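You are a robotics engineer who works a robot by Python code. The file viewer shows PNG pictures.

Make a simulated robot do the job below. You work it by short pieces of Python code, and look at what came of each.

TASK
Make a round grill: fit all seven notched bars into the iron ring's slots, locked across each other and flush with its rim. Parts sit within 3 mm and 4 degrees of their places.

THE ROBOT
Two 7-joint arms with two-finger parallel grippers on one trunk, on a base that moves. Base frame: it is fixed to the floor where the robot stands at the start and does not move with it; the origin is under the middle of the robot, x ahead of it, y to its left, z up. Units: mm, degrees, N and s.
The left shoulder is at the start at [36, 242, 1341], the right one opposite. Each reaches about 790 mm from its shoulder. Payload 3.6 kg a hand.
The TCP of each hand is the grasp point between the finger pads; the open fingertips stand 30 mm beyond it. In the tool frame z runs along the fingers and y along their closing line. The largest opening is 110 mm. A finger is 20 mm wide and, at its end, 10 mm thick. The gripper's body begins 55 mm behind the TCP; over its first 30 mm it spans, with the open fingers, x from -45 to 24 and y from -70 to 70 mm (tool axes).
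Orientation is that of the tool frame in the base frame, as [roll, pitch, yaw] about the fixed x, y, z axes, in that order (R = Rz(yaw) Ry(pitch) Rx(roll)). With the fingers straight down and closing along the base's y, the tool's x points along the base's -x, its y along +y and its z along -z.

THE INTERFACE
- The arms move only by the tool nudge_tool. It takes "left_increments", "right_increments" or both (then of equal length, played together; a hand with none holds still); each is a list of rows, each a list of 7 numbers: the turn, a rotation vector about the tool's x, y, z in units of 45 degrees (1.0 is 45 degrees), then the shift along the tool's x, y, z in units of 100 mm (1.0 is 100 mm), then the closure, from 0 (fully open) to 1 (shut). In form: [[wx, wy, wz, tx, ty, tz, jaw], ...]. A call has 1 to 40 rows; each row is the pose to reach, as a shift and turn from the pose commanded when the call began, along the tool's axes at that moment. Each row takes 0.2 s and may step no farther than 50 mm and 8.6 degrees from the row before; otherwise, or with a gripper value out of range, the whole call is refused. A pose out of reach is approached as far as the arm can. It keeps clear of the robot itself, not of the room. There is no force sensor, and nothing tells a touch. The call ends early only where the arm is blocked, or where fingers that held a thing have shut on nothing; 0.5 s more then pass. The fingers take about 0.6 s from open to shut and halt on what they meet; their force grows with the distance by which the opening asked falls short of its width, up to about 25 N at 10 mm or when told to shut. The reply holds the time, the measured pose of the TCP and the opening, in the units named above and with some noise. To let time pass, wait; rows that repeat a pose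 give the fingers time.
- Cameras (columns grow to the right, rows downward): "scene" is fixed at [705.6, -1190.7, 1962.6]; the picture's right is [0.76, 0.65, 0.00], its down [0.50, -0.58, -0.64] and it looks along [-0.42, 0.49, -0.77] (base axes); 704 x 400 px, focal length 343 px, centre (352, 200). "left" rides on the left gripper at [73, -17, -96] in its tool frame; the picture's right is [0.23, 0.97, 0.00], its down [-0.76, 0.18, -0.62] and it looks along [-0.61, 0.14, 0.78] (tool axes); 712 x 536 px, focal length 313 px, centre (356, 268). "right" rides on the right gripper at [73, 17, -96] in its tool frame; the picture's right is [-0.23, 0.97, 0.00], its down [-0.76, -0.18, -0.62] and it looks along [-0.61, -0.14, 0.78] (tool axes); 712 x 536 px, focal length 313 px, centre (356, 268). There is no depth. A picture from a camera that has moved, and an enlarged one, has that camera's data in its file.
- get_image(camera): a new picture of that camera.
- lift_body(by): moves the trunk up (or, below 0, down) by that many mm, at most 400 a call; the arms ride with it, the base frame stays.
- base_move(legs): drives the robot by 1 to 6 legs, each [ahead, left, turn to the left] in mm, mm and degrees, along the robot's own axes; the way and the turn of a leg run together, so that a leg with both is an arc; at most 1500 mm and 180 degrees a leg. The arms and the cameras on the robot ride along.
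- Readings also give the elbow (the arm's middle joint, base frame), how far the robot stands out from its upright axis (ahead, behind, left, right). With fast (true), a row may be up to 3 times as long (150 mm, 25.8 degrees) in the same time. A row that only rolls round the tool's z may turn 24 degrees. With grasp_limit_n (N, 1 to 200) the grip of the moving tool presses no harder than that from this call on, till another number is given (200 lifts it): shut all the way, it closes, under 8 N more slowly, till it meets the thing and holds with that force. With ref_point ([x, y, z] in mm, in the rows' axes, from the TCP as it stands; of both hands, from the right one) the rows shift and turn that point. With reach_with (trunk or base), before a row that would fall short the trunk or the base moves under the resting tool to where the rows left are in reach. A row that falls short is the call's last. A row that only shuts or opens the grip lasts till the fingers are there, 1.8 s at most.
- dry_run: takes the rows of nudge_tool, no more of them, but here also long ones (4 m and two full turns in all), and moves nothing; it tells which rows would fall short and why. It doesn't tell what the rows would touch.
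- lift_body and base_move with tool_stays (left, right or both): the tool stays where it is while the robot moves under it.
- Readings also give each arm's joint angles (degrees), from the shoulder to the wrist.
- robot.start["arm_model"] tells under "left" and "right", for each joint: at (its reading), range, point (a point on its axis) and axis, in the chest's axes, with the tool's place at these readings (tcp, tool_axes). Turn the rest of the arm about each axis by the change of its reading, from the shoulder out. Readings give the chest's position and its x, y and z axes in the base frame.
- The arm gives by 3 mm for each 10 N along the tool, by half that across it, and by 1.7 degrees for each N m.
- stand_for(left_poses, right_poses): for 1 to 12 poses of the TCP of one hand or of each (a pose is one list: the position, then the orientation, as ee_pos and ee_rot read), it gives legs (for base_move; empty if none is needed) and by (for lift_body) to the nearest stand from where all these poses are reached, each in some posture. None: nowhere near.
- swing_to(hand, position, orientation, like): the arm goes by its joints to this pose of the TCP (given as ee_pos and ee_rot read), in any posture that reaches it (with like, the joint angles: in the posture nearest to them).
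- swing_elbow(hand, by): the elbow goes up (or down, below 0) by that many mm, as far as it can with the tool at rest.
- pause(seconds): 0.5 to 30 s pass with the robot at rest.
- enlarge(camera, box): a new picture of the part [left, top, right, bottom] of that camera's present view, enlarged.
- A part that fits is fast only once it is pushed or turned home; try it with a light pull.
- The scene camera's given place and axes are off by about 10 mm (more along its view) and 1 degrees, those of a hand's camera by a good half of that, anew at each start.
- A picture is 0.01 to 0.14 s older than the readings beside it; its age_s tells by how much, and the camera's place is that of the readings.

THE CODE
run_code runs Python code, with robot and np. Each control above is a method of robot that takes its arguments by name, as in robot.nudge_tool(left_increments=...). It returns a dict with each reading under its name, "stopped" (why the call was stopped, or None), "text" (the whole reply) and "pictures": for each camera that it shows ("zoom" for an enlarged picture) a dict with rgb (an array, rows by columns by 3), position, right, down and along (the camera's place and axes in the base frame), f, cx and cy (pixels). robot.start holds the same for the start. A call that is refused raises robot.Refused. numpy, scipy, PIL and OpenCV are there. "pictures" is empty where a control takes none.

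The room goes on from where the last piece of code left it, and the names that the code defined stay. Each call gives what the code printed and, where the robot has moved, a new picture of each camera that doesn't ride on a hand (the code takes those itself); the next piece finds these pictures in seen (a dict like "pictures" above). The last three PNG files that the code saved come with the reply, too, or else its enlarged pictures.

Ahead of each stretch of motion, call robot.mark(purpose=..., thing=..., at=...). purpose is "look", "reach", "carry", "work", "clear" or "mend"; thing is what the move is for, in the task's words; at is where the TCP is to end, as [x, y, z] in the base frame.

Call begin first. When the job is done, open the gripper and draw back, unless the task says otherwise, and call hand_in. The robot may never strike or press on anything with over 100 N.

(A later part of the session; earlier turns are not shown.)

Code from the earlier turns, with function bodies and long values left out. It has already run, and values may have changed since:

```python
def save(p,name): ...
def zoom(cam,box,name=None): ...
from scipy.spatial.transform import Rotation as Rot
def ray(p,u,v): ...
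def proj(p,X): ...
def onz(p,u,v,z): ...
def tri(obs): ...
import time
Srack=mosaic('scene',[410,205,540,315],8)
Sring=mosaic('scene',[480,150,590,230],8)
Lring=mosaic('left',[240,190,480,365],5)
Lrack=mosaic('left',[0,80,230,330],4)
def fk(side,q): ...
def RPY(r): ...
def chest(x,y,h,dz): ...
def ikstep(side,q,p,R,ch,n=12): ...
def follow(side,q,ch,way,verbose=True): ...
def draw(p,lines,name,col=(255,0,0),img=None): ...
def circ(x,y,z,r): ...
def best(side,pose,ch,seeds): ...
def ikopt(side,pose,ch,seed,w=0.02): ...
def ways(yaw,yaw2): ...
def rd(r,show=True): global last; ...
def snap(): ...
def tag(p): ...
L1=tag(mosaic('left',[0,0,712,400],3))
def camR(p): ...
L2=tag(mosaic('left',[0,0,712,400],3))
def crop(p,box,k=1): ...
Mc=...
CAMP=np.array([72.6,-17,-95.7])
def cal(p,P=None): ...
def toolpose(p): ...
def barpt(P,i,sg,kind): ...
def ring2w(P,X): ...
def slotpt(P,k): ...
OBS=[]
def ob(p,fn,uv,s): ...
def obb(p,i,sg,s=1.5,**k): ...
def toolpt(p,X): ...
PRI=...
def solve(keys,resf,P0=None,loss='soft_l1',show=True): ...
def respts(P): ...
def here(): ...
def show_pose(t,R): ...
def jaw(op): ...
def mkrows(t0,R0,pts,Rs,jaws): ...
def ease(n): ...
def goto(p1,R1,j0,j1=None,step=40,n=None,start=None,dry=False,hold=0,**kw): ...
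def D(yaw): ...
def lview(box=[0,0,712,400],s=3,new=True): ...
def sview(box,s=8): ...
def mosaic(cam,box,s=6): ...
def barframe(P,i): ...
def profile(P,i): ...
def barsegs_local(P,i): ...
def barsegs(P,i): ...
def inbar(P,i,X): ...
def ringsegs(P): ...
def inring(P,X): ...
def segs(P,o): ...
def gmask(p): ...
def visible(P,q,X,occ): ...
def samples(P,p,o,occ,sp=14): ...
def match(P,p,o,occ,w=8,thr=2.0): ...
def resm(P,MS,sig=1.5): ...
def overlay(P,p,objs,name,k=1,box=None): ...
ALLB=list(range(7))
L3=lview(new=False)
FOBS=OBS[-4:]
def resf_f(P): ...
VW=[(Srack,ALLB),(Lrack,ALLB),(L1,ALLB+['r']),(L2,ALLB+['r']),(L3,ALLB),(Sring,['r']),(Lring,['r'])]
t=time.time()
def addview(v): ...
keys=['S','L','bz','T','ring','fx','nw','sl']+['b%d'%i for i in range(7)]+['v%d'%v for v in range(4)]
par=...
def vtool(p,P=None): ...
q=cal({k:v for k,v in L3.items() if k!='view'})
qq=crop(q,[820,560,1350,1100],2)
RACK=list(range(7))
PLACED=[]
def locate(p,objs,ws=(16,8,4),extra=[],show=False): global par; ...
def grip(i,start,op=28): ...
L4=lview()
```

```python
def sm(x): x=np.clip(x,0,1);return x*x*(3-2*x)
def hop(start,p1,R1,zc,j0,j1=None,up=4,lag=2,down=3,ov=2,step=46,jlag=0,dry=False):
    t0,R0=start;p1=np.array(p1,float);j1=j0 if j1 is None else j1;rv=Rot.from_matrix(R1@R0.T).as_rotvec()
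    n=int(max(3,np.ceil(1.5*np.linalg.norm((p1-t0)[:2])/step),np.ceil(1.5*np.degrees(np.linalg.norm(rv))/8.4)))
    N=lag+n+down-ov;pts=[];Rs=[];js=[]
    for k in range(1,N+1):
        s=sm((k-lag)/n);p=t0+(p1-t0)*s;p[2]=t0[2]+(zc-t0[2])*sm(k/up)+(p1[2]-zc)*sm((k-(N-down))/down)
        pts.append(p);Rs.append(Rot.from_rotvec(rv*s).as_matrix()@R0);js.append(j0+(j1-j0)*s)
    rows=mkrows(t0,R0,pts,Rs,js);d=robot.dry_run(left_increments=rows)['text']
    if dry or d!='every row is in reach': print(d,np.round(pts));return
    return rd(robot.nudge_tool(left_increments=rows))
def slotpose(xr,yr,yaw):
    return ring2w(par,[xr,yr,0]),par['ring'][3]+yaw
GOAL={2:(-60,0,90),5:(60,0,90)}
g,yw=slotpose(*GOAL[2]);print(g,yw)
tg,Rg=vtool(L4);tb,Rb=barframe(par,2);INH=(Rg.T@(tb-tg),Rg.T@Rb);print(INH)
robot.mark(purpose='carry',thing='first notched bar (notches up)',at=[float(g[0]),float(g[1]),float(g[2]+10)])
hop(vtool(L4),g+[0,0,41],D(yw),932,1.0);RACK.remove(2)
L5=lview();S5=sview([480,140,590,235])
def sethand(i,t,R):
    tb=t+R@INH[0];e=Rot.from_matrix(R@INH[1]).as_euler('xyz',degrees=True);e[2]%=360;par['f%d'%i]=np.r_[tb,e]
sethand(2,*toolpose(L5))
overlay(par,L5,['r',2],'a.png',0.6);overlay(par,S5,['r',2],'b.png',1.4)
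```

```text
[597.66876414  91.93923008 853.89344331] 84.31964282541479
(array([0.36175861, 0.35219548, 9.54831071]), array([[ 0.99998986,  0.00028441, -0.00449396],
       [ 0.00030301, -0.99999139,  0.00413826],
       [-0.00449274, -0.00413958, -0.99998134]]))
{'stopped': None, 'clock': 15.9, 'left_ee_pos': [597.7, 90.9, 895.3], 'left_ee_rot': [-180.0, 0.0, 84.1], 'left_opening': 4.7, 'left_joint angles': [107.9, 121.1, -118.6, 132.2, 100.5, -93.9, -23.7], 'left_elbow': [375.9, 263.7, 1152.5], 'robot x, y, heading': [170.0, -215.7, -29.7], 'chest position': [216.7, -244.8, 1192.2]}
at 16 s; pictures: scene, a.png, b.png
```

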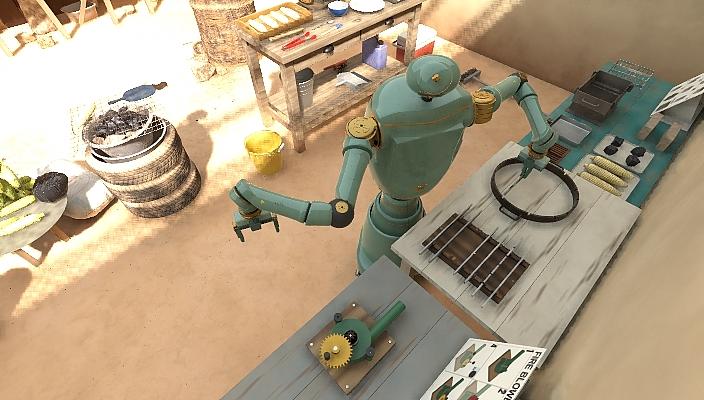

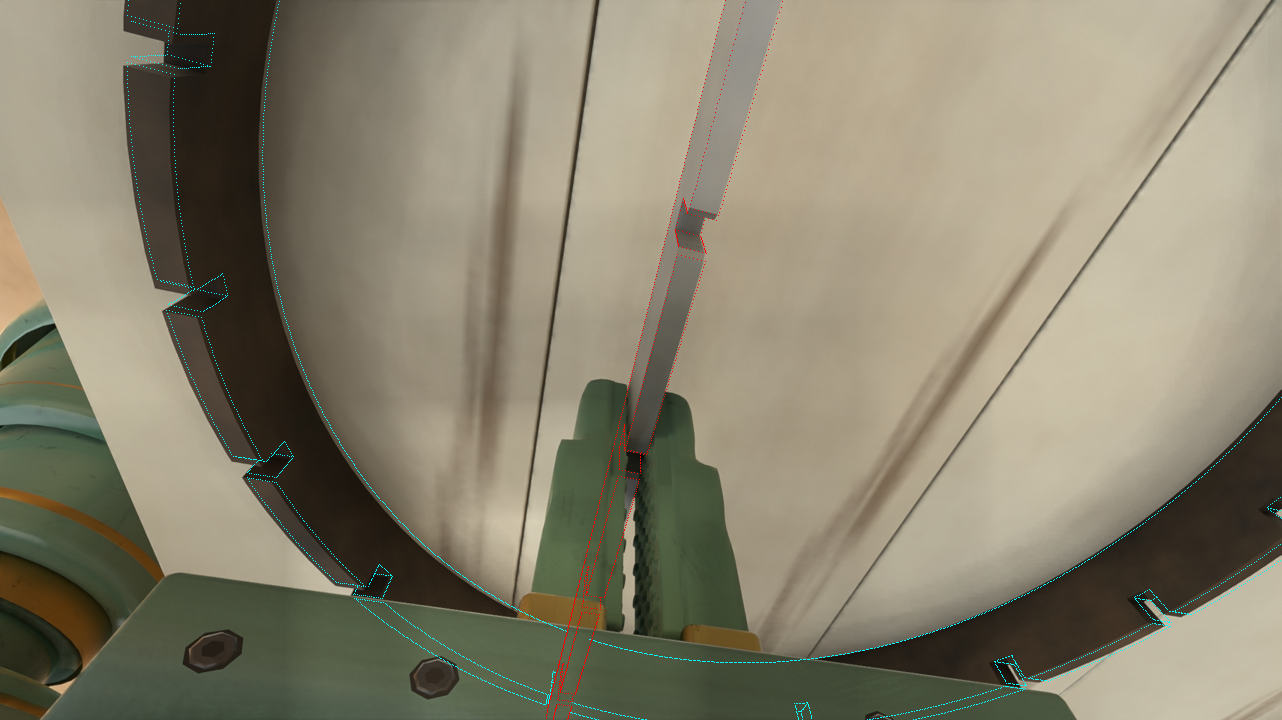

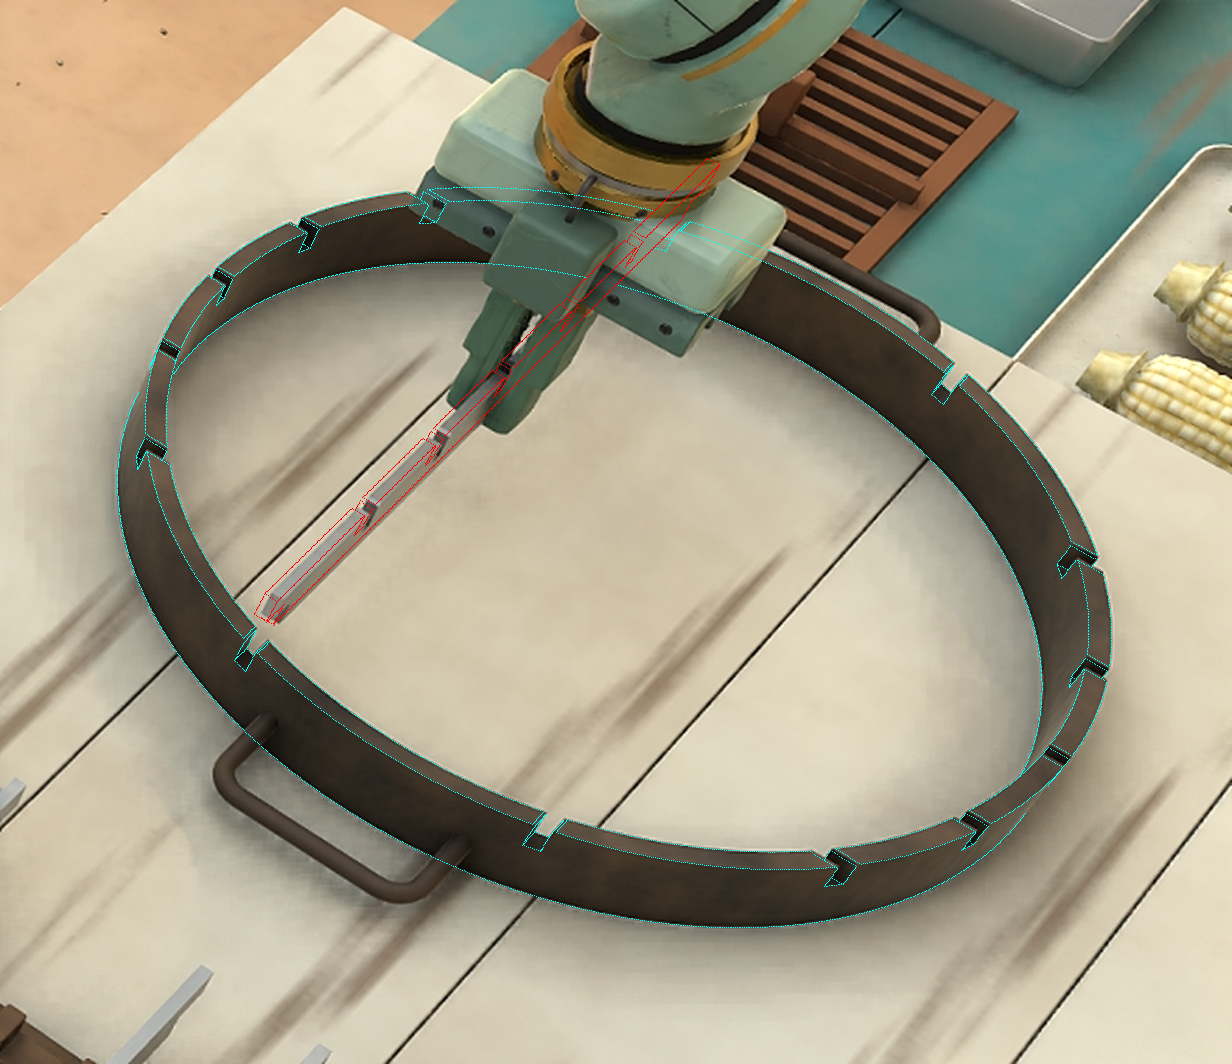

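```python
print(show_pose(*locate(L5,['r'],show=True)))
f2=par.pop('f2')
VW+= [(L4,RACK.copy()),(L5,['r'])]
keys=['S','L','bz','ring','fx','nw','sl']+['b%d'%i for i in range(7)]+['v%d'%v for v in range(6)]
for w in (4,4):
    MS=[match(par,p,o,os,w) for p,os in VW for o in os]
    par=solve(keys,lambda P:np.r_[resm(P,MS,2.0),resf_f(P)],loss='soft_l1',show=False)
for k in keys: print(k,par[k].round(2))
def relbar(i,P=None):
    P=P or par;t,R=barframe(P,i);g,yw=slotpose(*GOAL[i]);Rg=RPY([0,0,yw]);d=Rg.T@(t-g);e=Rot.from_matrix(Rg.T@R).as_euler('xyz',degrees=True)
    L=P['b%d'%i][3]/2-4;ends=[(Rg.T@(t+R@[s*L,0,-12]-g)-[s*L,0,-12]).round(2) for s in(-1,1)]
    print('bar',i,'along/side/up',d.round(2),'roll/pitch/yaw',e.round(2),'ends',*ends)
def fitheld(i,Lv,Sv,ws=(8,5,3)):
    global par
    sethand(i,*vtool(Lv));print('from grip:',end=' ');relbar(i);k='f%d'%i;PRI[k]=(par[k].copy(),[1,1,1,.5,.5,.5]);occ=['r',i]+PLACED
    for w in ws:
        MS=[match(par,p,i,occ,w) for p in(Lv,Sv)]
        par=solve([k],lambda P:resm(P,MS,1.0),loss='cauchy',show=(w==ws[-1]))
    print('seen:     ',end=' ');relbar(i)
print(show_pose(*vtool(L5)))
fitheld(2,L5,S5)
overlay(par,L5,['r',2],'a.png',0.6);overlay(par,S5,['r',2],'b.png',3,[120,200,440,520])
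```

```text
rms 0.48 296
v5 [ 1.94 -0.76 -1.31  0.02 -0.    0.02] +- [0.26 0.23 0.09 0.05 0.05 0.02]
(array([598.68,  91.33, 895.62]), array([179.99,  -0.03,  84.15]))
S [  2.65  -5.47 -13.45  -0.67  -0.53  -0.13]
L [ 1.45 -3.86 -3.14 -0.1   0.45  0.12]
bz [862.35]
ring [656.28  86.15 854.23  -5.61]
fx [ 9.6  29.53]
nw [5.74 7.76 0.98 7.  ]
sl [ 5.82  5.72 11.97 35.82]
b0 [ 483.36 -364.14   84.39  344.09   11.81]
b1 [ 529.15 -368.61   84.39  344.01   11.88]
b2 [ 574.94 -373.12   84.39  338.88   12.27]
b3 [ 620.72 -377.67   84.39  294.39   15.58]
b4 [ 666.52 -382.15   84.39  294.42   15.49]
b5 [ 712.26 -386.65   84.39  339.2    12.49]
b6 [ 758.06 -391.14   84.38  358.46    9.91]
v0 [-0.72 -0.68  0.2   0.1  -0.02 -0.09]
v1 [-0.18  0.08 -0.76  0.02  0.01  0.04]
v2 [ 0.01 -0.63 -0.32 -0.07 -0.03 -0.01]
v3 [0.62 0.08 0.99 0.02 0.07 0.08]
v4 [ 0.01  0.17 -0.26 -0.03  0.01 -0.02]
v5 [ 0.79 -0.61 -0.91  0.02 -0.    0.01]
(array([597.59,  90.83, 895.39]), array([180.  ,  -0.03,  84.16]))
from grip: bar 2 along/side/up [-0.71 -1.48 31.62] roll/pitch/yaw [ 0.23 -0.29 -0.25] ends [-0.65 -0.7  30.79] [-0.66 -2.17 32.44]
rms 0.79 157
f2 [597.88  91.61 886.03  -0.1    0.04  84.2 ] +- [0.04 0.08 0.17 0.1  0.13 0.03]
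seen:      bar 2 along/side/up [-0.28 -1.34 31.81] roll/pitch/yaw [-0.1   0.04 -0.2 ] ends [-0.28 -0.8  31.91] [-0.29 -1.93 31.7 ]
at 16 s; pictures: a.png, b.png
```

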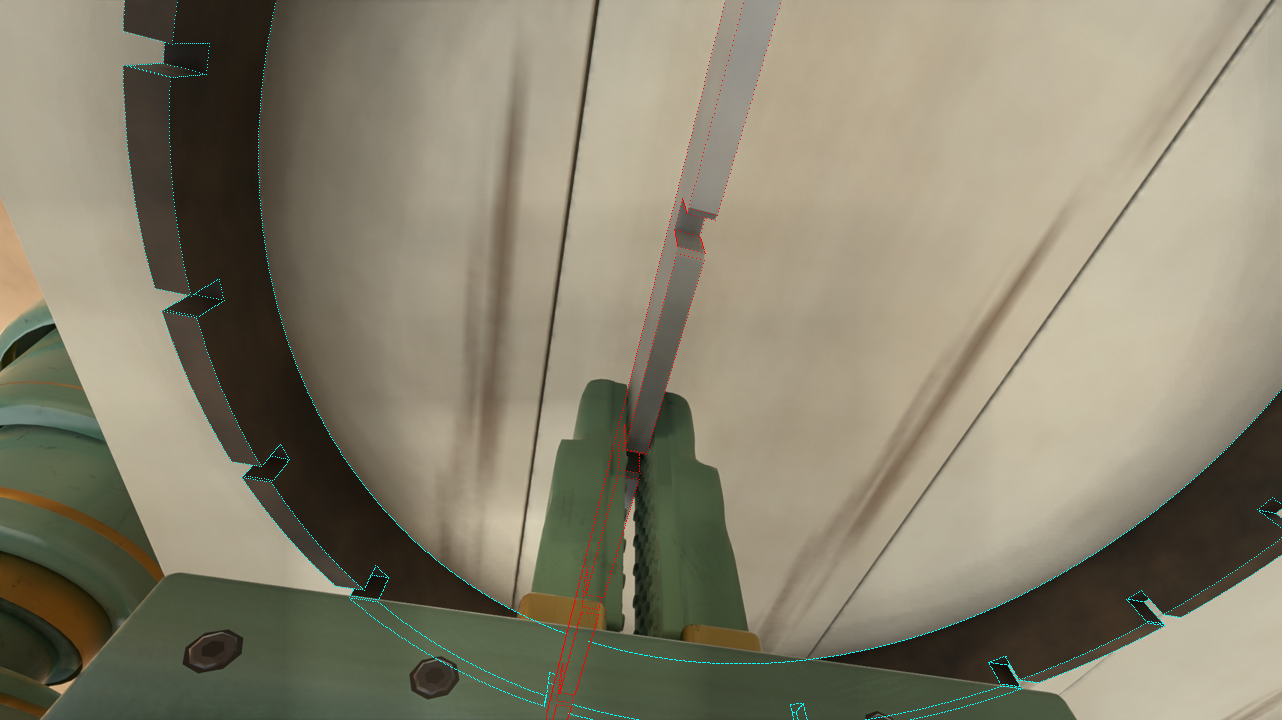

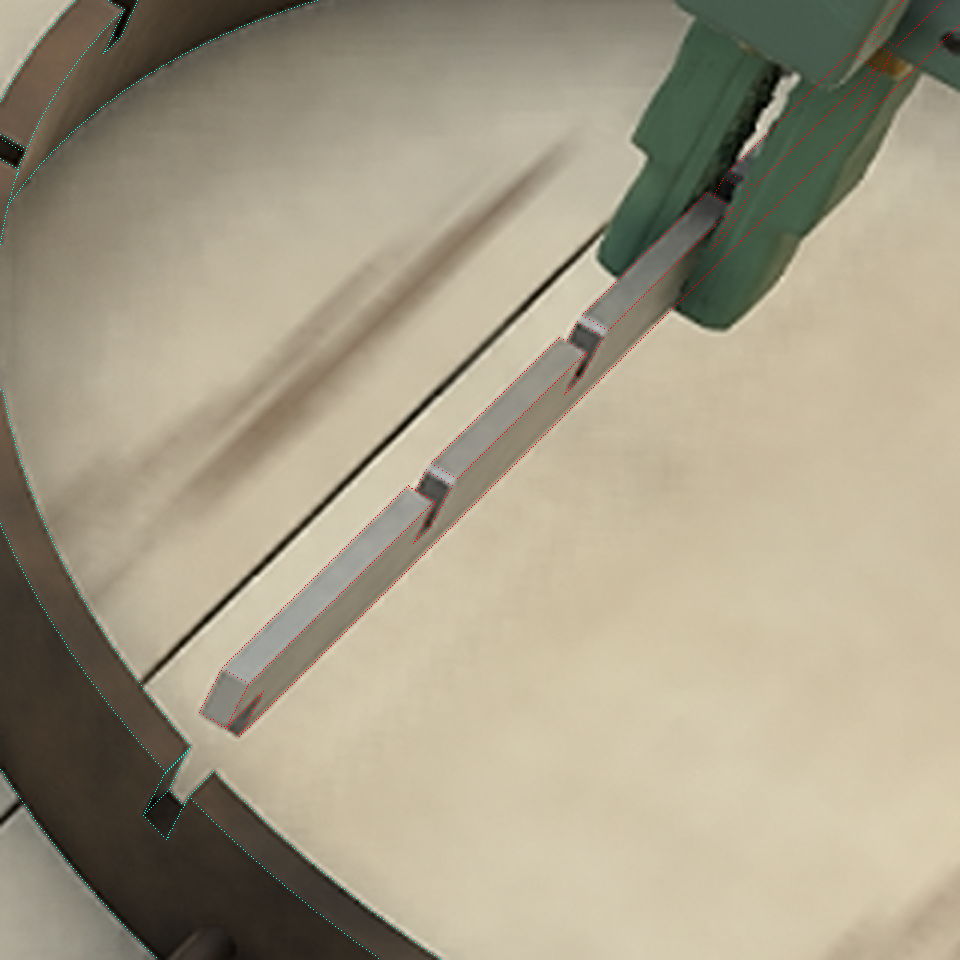

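```python
par['sl']=np.array([5.8,5.8,12,36])
def barmove(i,Lv,up,n=3,fast=2.0,j=1.0,gain=1.0,off=(0,0),tail=[]):
    t0,R0=vtool(Lv);tb,Rb=barframe(par,i);g,yw=slotpose(*GOAL[i]);Rg=RPY([0,0,yw]);g=g+Rg@[off[0],off[1],up]
    rv=Rot.from_matrix(Rg@Rb.T).as_rotvec()*gain;d=(g-tb)*[gain,gain,1];pts=[];Rs=[]
    for k in range(1,n+1):
        s=sm(k/n);s2=min(1,fast*k/n);dR=Rot.from_rotvec(rv*s2).as_matrix()
        pts.append(tb+d*[s2,s2,s]+dR@(t0-tb));Rs.append(dR@R0)
    for dz in tail: pts.append(pts[n-1]+[0,0,dz]);Rs.append(Rs[-1])
    return rd(robot.nudge_tool(left_increments=mkrows(t0,R0,pts,Rs,[j]*len(pts))))
def setinh(i,Lv):
    global INH
    tg,Rg=vtool(Lv);tb,Rb=barframe(par,i);INH=(Rg.T@(tb-tg),Rg.T@Rb)
def look(i,box=None,k=1.4):
    global Lv,Sv
    Lv=lview();Sv=sview([480,140,590,235]);print('tool',*show_pose(*locate(Lv,['r']+PLACED)));fitheld(i,Lv,Sv)
    overlay(par,Lv,['r',i]+PLACED,'a.png',0.5);overlay(par,Sv,['r',i]+PLACED,'b.png',k,box)
setinh(2,L5)
barmove(2,L5,14.5,off=(0.15,0))
look(2,[120,200,440,520],2.5)
```

```text
{'stopped': None, 'clock': 16.8, 'left_ee_pos': [595.3, 91.7, 881.2], 'left_ee_rot': [-180.0, 0.0, 84.1], 'left_opening': 4.7, 'left_joint angles': [108.1, 120.5, -122.1, 131.0, 97.0, -90.5, -24.9], 'left_elbow': [377.3, 265.1, 1148.4], 'robot x, y, heading': [170.0, -215.7, -29.7], 'chest position': [216.8, -244.8, 1192.2]}
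tool [596.73  91.75 879.72] [-179.95   -0.04   84.13]
from grip: bar 2 along/side/up [ 0.56 -0.4  16.14] roll/pitch/yaw [-0.04  0.03 -0.22] ends [ 0.55  0.24 16.22] [ 0.55 -1.05 16.05]
rms 0.78 159
f2 [596.98  92.59 870.5   -0.08  -0.07  84.16] +- [0.05 0.09 0.19 0.11 0.17 0.03]
seen:      bar 2 along/side/up [ 0.62 -0.35 16.27] roll/pitch/yaw [-0.08 -0.07 -0.23] ends [ 0.63  0.3  16.08] [ 0.63 -1.04 16.46]
at 17 s; pictures: scene, a.png, b.png
```

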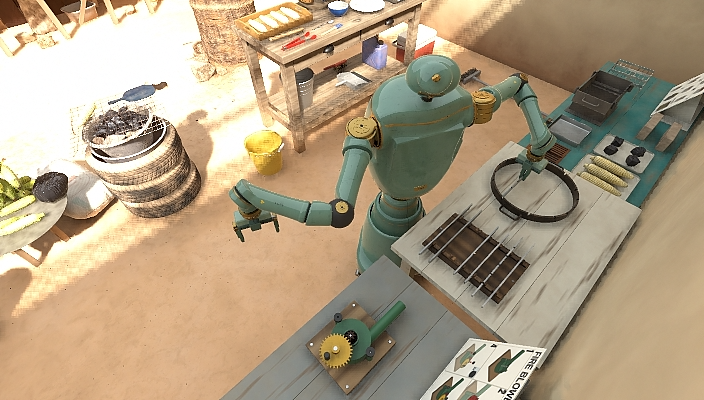

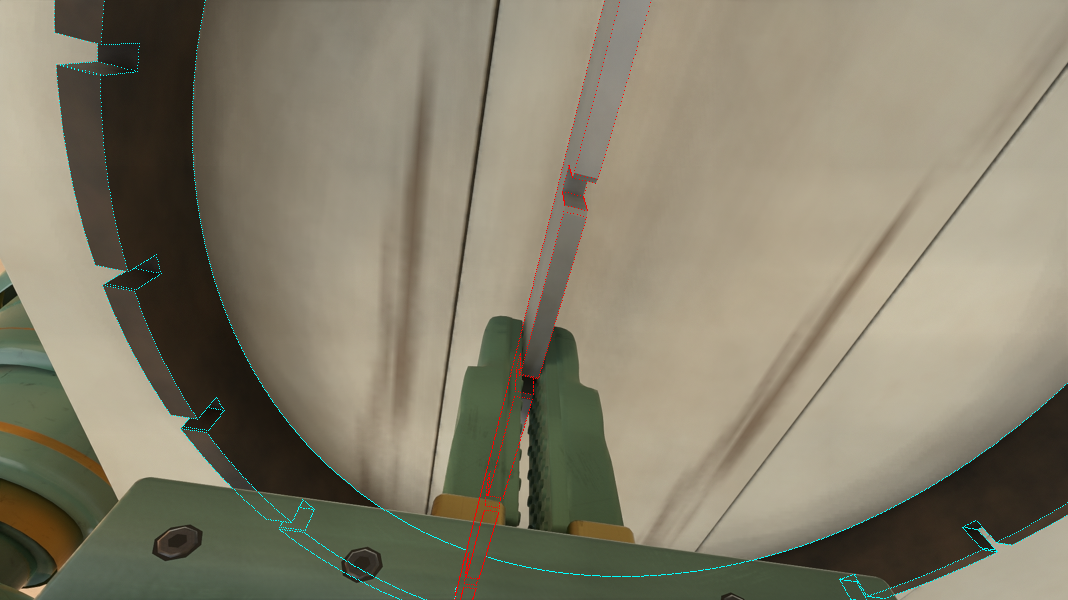

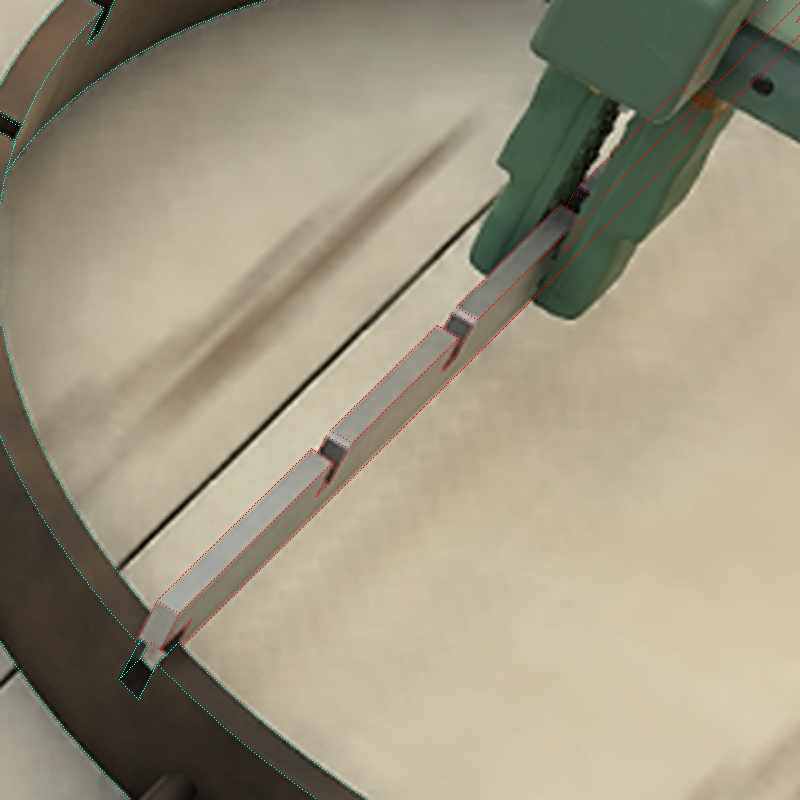

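```python
barmove(2,Lv,13,n=2)
look(2,[120,200,440,520],2.5)
```

```text
{'stopped': None, 'clock': 17.7, 'left_ee_pos': [594.9, 90.6, 877.9], 'left_ee_rot': [-179.9, 0.1, 84.5], 'left_opening': 4.7, 'left_joint angles': [108.1, 120.4, -123.0, 131.0, 96.1, -89.5, -24.4], 'left_elbow': [382.0, 266.9, 1149.8], 'robot x, y, heading': [170.0, -215.7, -29.7], 'chest position': [216.8, -244.8, 1192.2]}
tool [595.71  90.79 875.84] [-179.97   -0.03   84.63]
from grip: bar 2 along/side/up [-0.5   0.53 12.26] roll/pitch/yaw [-0.07  0.04  0.28] ends [-0.5  -0.28 12.38] [-0.51  1.32 12.14]
rms 0.76 158
f2 [595.96  91.64 866.55  -0.1   -0.3   84.68] +- [0.05 0.09 0.21 0.11 0.17 0.03]
seen:      bar 2 along/side/up [-0.43  0.57 12.32] roll/pitch/yaw [-0.1  -0.3   0.28] ends [-0.36 -0.28 11.45] [-0.37  1.37 13.19]
at 18 s; pictures: scene, a.png, b.png
```

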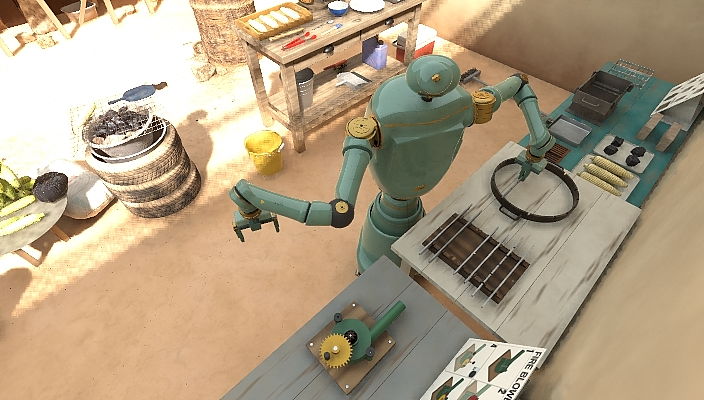

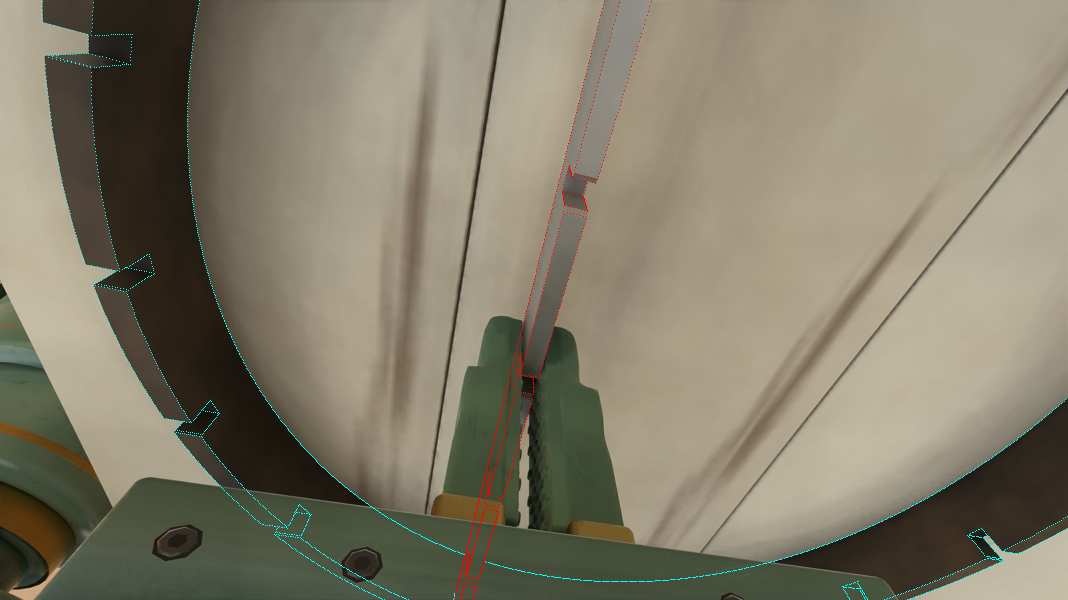

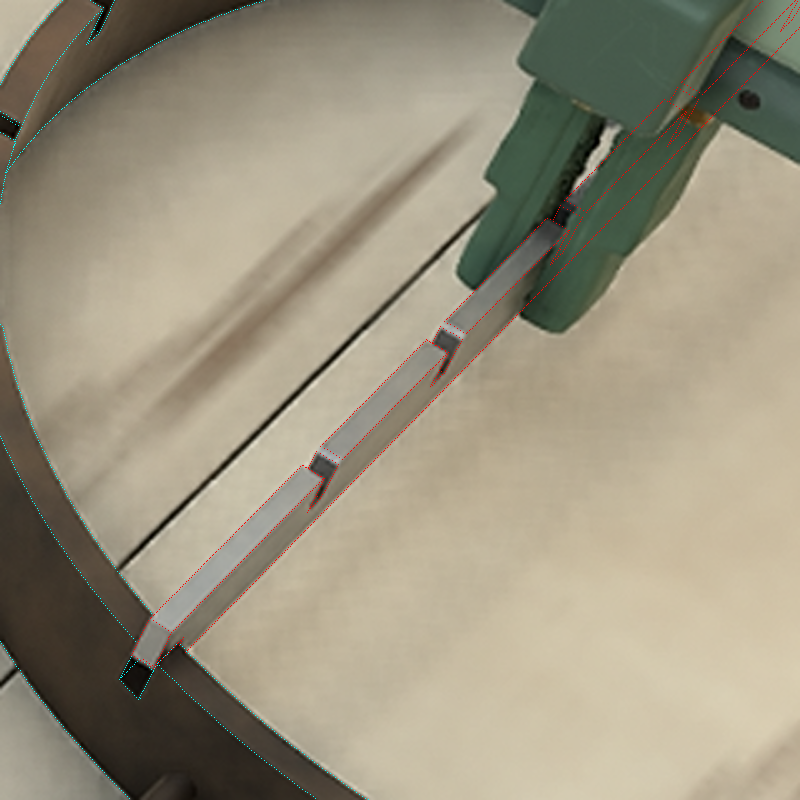

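```python
barmove(2,Lv,12.6,n=1,gain=0.95,tail=[0,-1.5,-3.5,-3.5])
look(2,[120,200,440,520],2.5)
```

```text
{'stopped': None, 'clock': 19.1, 'left_ee_pos': [595.2, 92.3, 872.3], 'left_ee_rot': [-179.7, 0.4, 84.4], 'left_opening': 4.7, 'left_joint angles': [108.1, 120.1, -123.8, 130.2, 95.7, -88.5, -25.5], 'left_elbow': [378.2, 267.1, 1148.8], 'robot x, y, heading': [170.0, -215.7, -29.7], 'chest position': [216.8, -244.9, 1192.2]}
tool [596.08  92.04 871.8 ] [-179.79    0.22   84.4 ]
from grip: bar 2 along/side/up [0.74 0.31 8.21] roll/pitch/yaw [0.12 0.29 0.04] ends [0.68 0.2  9.04] [0.68 0.46 7.38]
rms 0.71 155
f2 [596.29  92.91 862.7    0.09   0.07  84.36] +- [0.04 0.08 0.17 0.1  0.13 0.03]
seen:      bar 2 along/side/up [0.86 0.37 8.47] roll/pitch/yaw [ 0.09  0.07 -0.04] ends [0.85 0.49 8.68] [0.85 0.28 8.26]
at 19 s; pictures: scene, a.png, b.png
```

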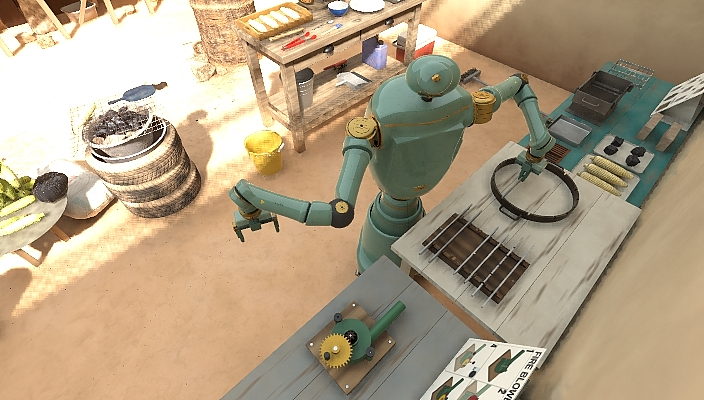

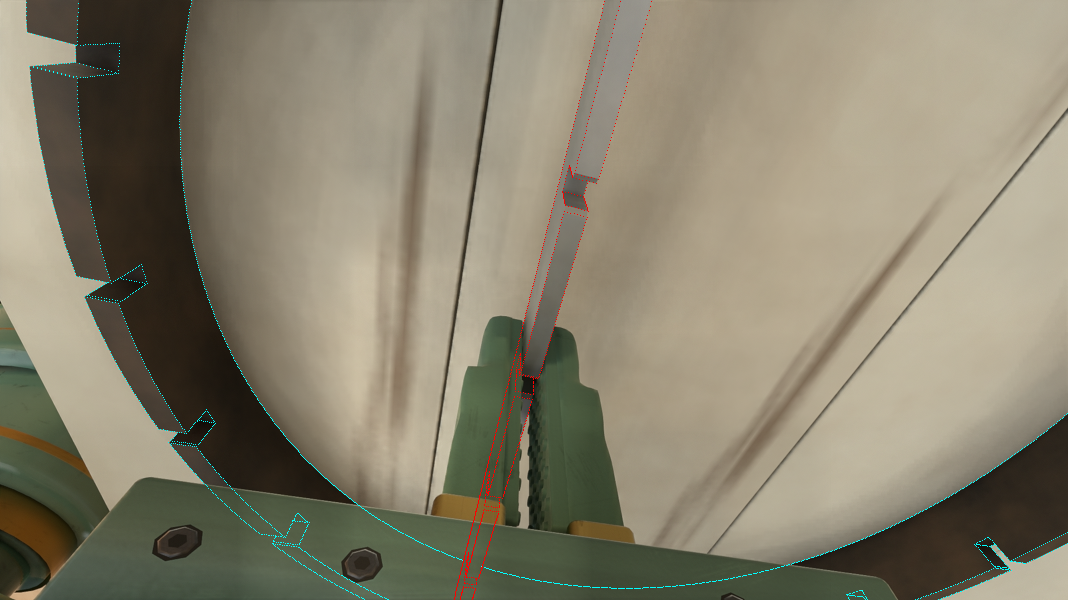

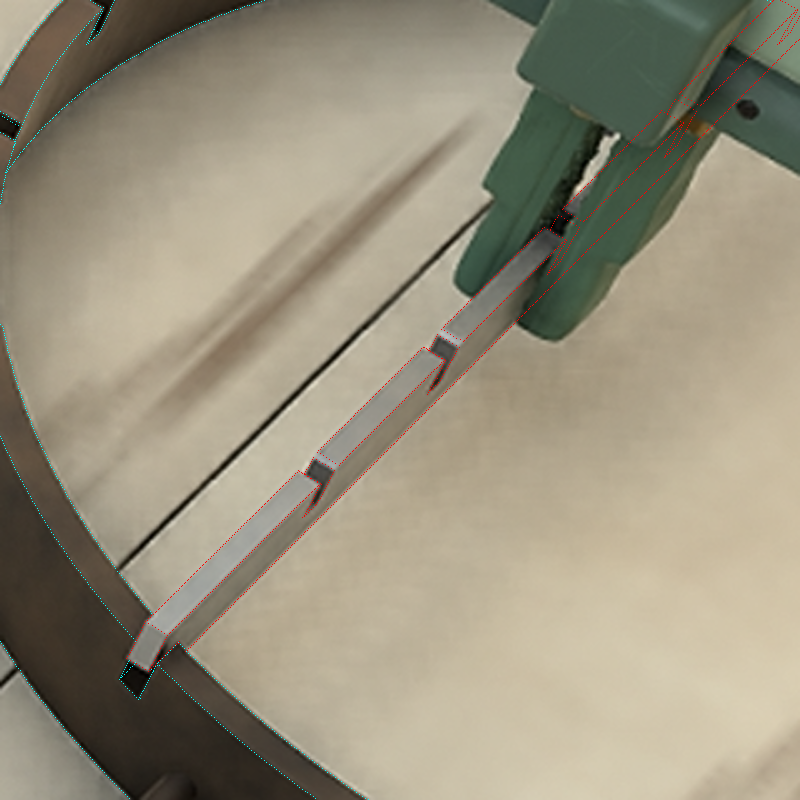

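```python
g,yw=slotpose(*GOAL[2])
robot.mark(purpose='work',thing='first notched bar, pressed into the ring slots',at=[float(g[0]),float(g[1]),float(g[2]+9)])
barmove(2,Lv,-3.5,n=4,gain=0.8,tail=[0])
look(2,[120,200,440,520],2.5)
```

```text
{'stopped': None, 'clock': 20.2, 'left_ee_pos': [596.7, 89.5, 863.3], 'left_ee_rot': [-179.9, 0.4, 84.3], 'left_opening': 4.7, 'left_joint angles': [109.5, 119.6, -126.5, 129.3, 93.9, -87.3, -25.7], 'left_elbow': [383.5, 262.6, 1146.7], 'robot x, y, heading': [170.0, -215.7, -29.7], 'chest position': [215.2, -244.1, 1191.7]}
tool [596.71  90.65 863.23] [-179.89    0.18   84.36]
from grip: bar 2 along/side/up [-0.58 -0.46 -0.35] roll/pitch/yaw [0.02 0.25 0.01] ends [-0.63 -0.48  0.36] [-0.63 -0.44 -1.07]
rms 0.68 147
f2 [596.96  91.44 853.95   0.05   0.24  84.33] +- [0.04 0.07 0.17 0.1  0.14 0.03]
seen:      bar 2 along/side/up [-0.53 -0.45 -0.28] roll/pitch/yaw [ 0.05  0.24 -0.06] ends [-0.57 -0.26  0.41] [-0.58 -0.61 -0.96]
at 20 s; pictures: scene, a.png, b.png
```

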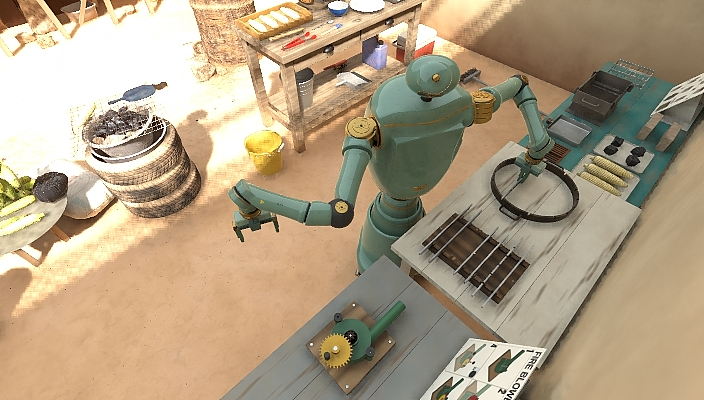

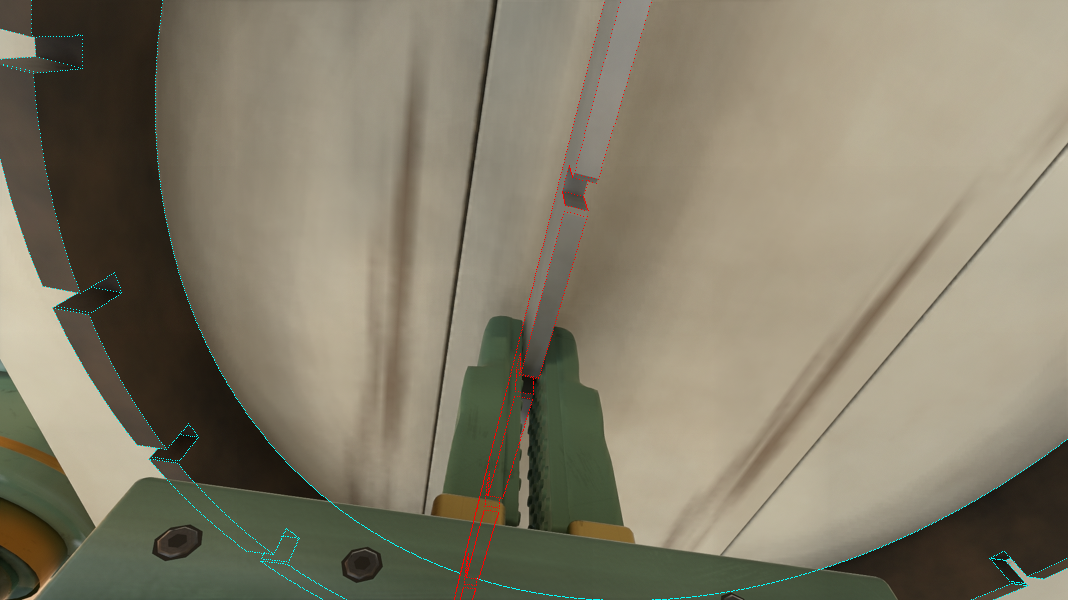

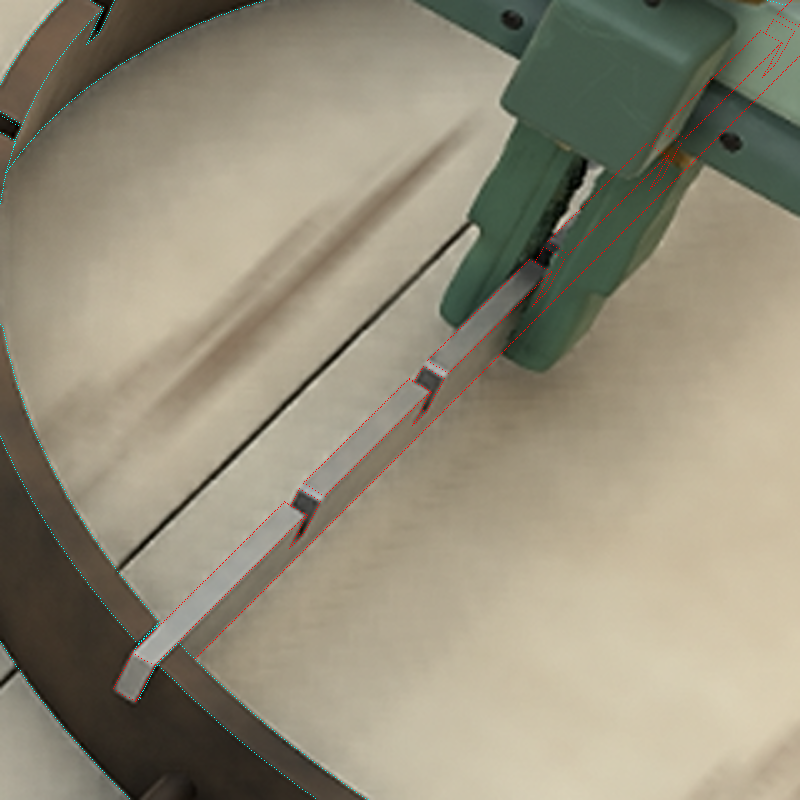

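```python
def dzs(zs,j=1.0,xy=(0,0)):
    t0,R0=vtool(Lv);js=j if isinstance(j,list) else [j]*len(zs)
    return rd(robot.nudge_tool(left_increments=mkrows(t0,R0,[t0+[xy[0],xy[1],z] for z in zs],[R0]*len(zs),js)))
robot.mark(purpose='work',thing='first notched bar, light pull',at=[float(g[0]),float(g[1]),float(g[2]+12)])
dzs([4,7,7])
look(2,[120,200,440,520],2.5)
```

```text
{'stopped': None, 'clock': 20.9, 'left_ee_pos': [597.7, 92.5, 867.9], 'left_ee_rot': [-179.7, 0.4, 84.3], 'left_opening': 4.7, 'left_joint angles': [108.9, 120.0, -125.0, 129.6, 95.1, -88.1, -25.9], 'left_elbow': [380.5, 265.3, 1146.9], 'robot x, y, heading': [170.0, -215.7, -29.7], 'chest position': [216.2, -245.3, 1191.6]}
tool [596.57  92.21 867.3 ] [-179.7     0.3    84.33]
from grip: bar 2 along/side/up [ 0.95 -0.14  3.71] roll/pitch/yaw [ 0.21  0.37 -0.02] ends [ 0.87 -0.05  4.78] [ 0.87 -0.15  2.65]
rms 0.61 146
f2 [596.87  92.9  857.64   0.25   0.29  84.31] +- [0.04 0.07 0.2  0.1  0.13 0.03]
seen:      bar 2 along/side/up [ 0.91 -0.21  3.42] roll/pitch/yaw [ 0.25  0.29 -0.08] ends [0.85 0.07 4.27] [ 0.84 -0.4   2.57]
at 21 s; pictures: scene, a.png, b.png
```

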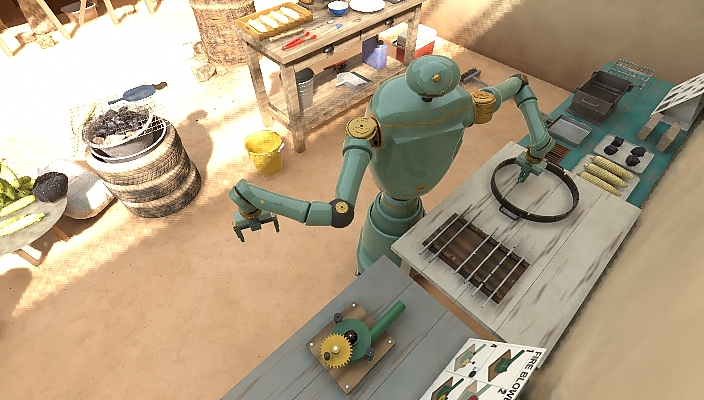

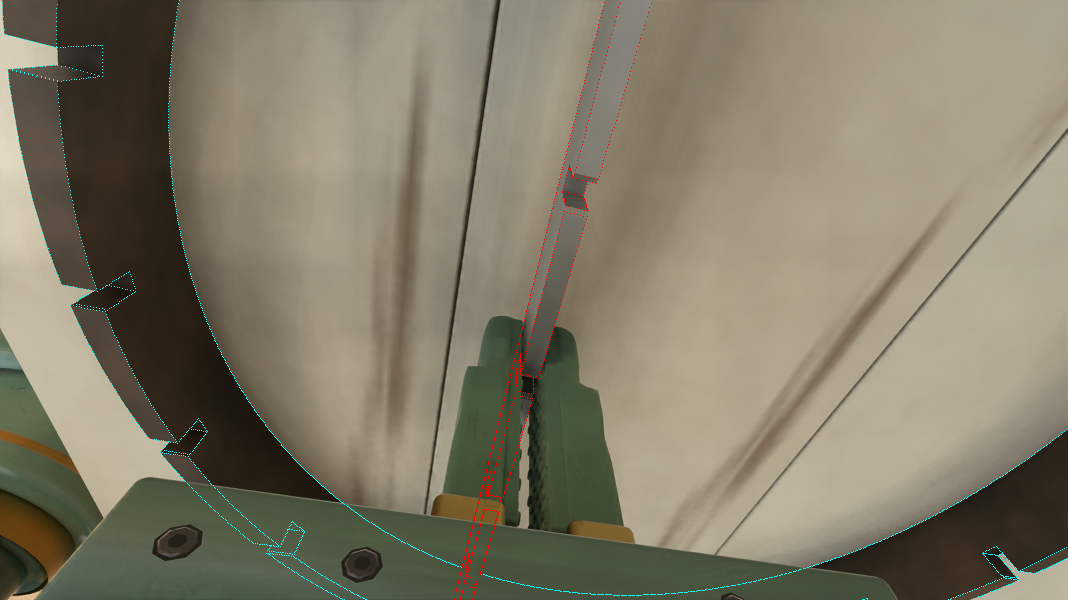

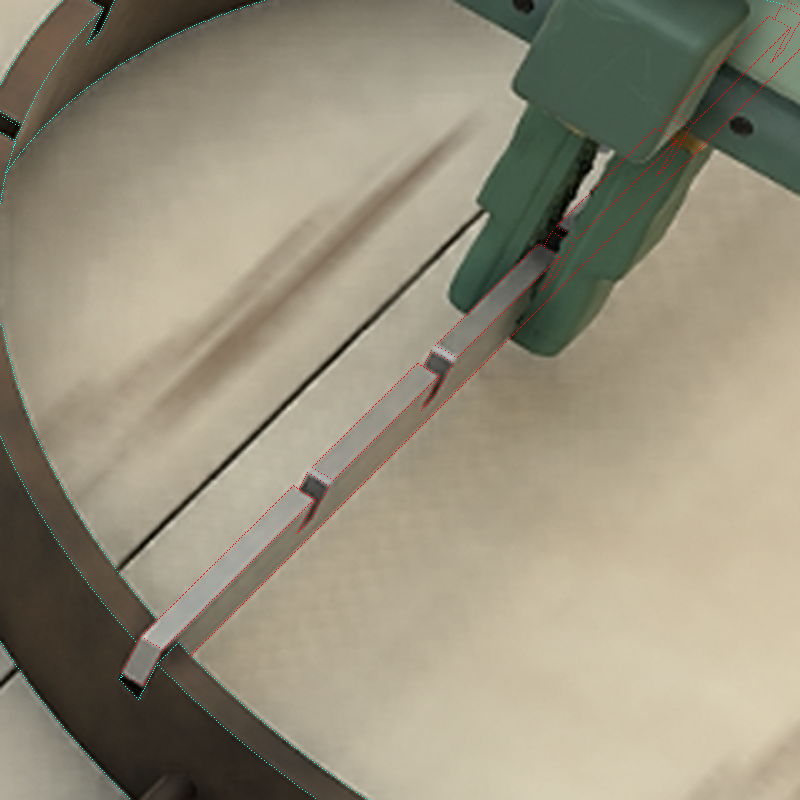

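```python
robot.mark(purpose='work',thing='first notched bar, pressed into the ring slots',at=[float(g[0]),float(g[1]),float(g[2]+9)])
dzs([-3,-8,-12,-13.5,-13.5],xy=(-0.05,-0.5))
look(2,[120,200,440,520],2.5)
```

```text
{'stopped': None, 'clock': 22.0, 'left_ee_pos': [594.0, 91.3, 863.5], 'left_ee_rot': [-179.9, 0.0, 84.3], 'left_opening': 4.7, 'left_joint angles': [108.7, 119.1, -126.4, 129.1, 93.5, -86.5, -25.7], 'left_elbow': [389.6, 263.8, 1149.0], 'robot x, y, heading': [170.0, -215.6, -29.7], 'chest position': [214.2, -244.6, 1191.3]}
tool [596.07  91.19 862.13] [-179.85   -0.02   84.37]
from grip: bar 2 along/side/up [-0.06  0.23 -1.45] roll/pitch/yaw [0.06 0.04 0.01] ends [-0.07  0.2  -1.33] [-0.07  0.28 -1.57]
rms 0.73 151
f2 [596.32  92.22 853.97   0.09   0.19  84.34] +- [0.05 0.09 0.2  0.1  0.17 0.03]
seen:      bar 2 along/side/up [ 0.19  0.27 -0.25] roll/pitch/yaw [ 0.09  0.19 -0.05] ends [0.15 0.43 0.3 ] [ 0.15  0.14 -0.8 ]
at 22 s; pictures: scene, a.png, b.png
```

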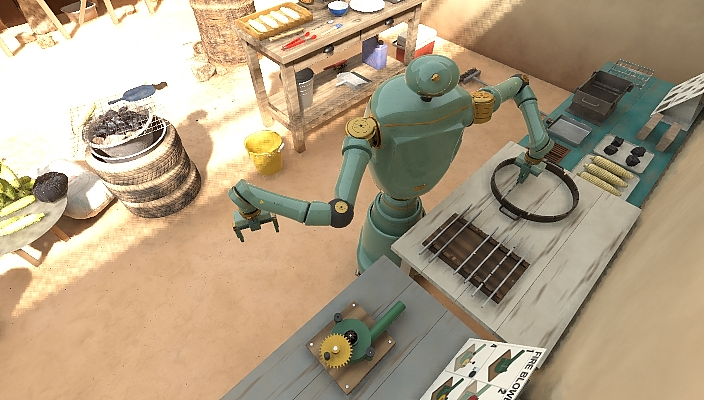

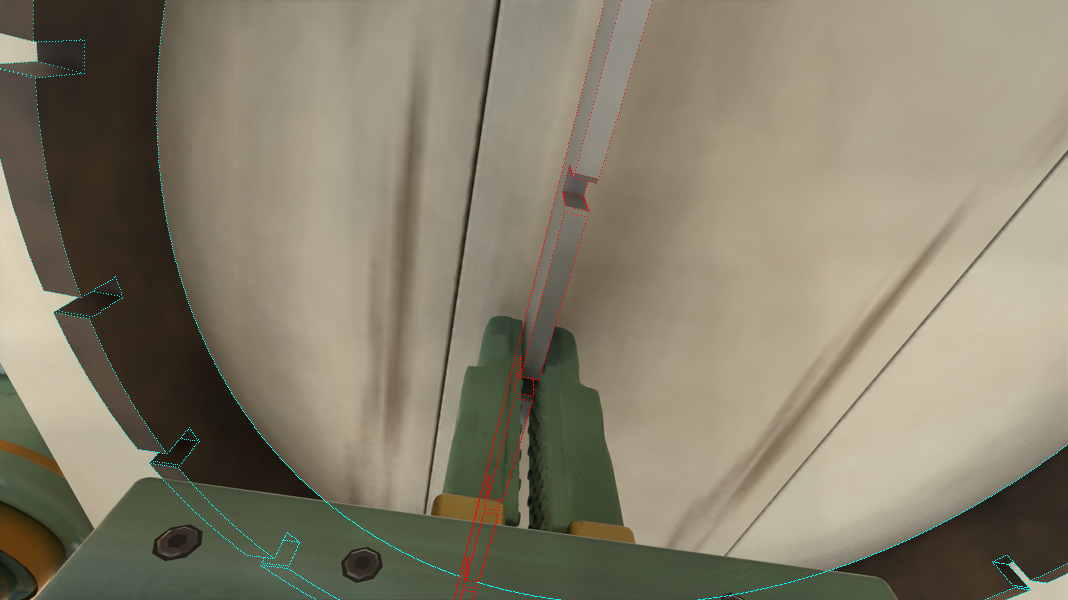

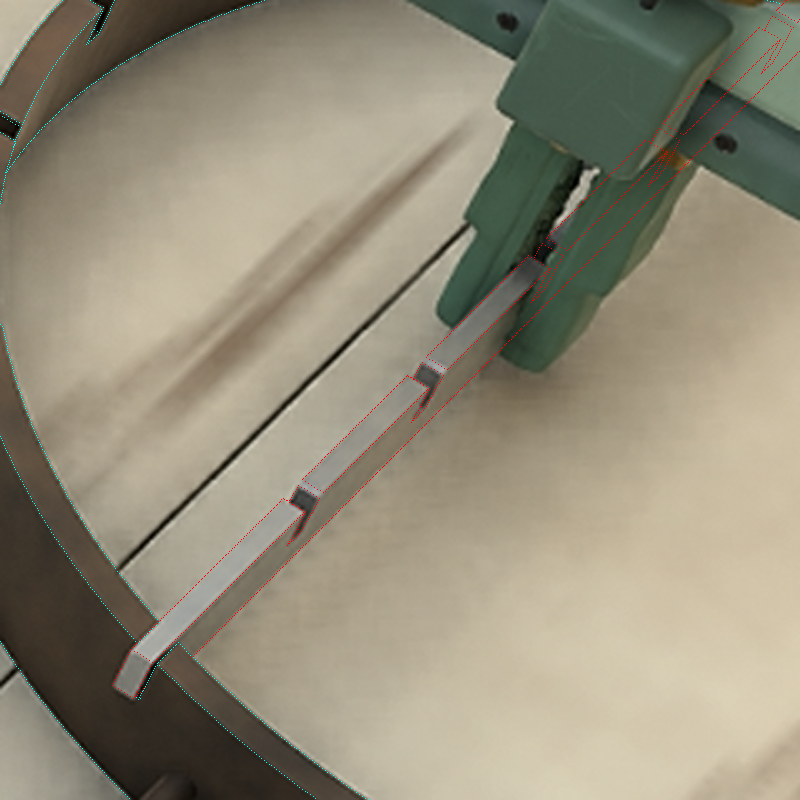

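```python
setinh(2,Lv)
robot.mark(purpose='work',thing='first notched bar, light pull',at=[float(g[0]),float(g[1]),float(g[2]+10)])
dzs([5,9,10.5,10.5])
look(2,[120,200,440,520],2.5)
```

```text
{'stopped': None, 'clock': 23.0, 'left_ee_pos': [597.2, 91.3, 864.9], 'left_ee_rot': [-179.6, 0.2, 84.4], 'left_opening': 4.7, 'left_joint angles': [109.4, 119.7, -126.0, 129.5, 94.5, -87.8, -25.6], 'left_elbow': [383.2, 265.1, 1143.1], 'robot x, y, heading': [170.1, -215.7, -29.7], 'chest position': [216.5, -243.3, 1190.0]}
tool [596.84  91.24 864.28] [-179.67    0.18   84.36]
from grip: bar 2 along/side/up [ 0.28 -0.48  1.88] roll/pitch/yaw [ 0.27  0.4  -0.06] ends [ 0.2  -0.25  3.03] [ 0.19 -0.58  0.74]
rms 0.71 150
f2 [597.07  92.23 856.07   0.24   0.37  84.33] +- [0.05 0.09 0.21 0.11 0.18 0.03]
seen:      bar 2 along/side/up [ 0.27 -0.48  1.84] roll/pitch/yaw [ 0.24  0.37 -0.06] ends [ 0.19 -0.25  2.89] [ 0.19 -0.6   0.78]
at 23 s; pictures: scene, a.png, b.png
```

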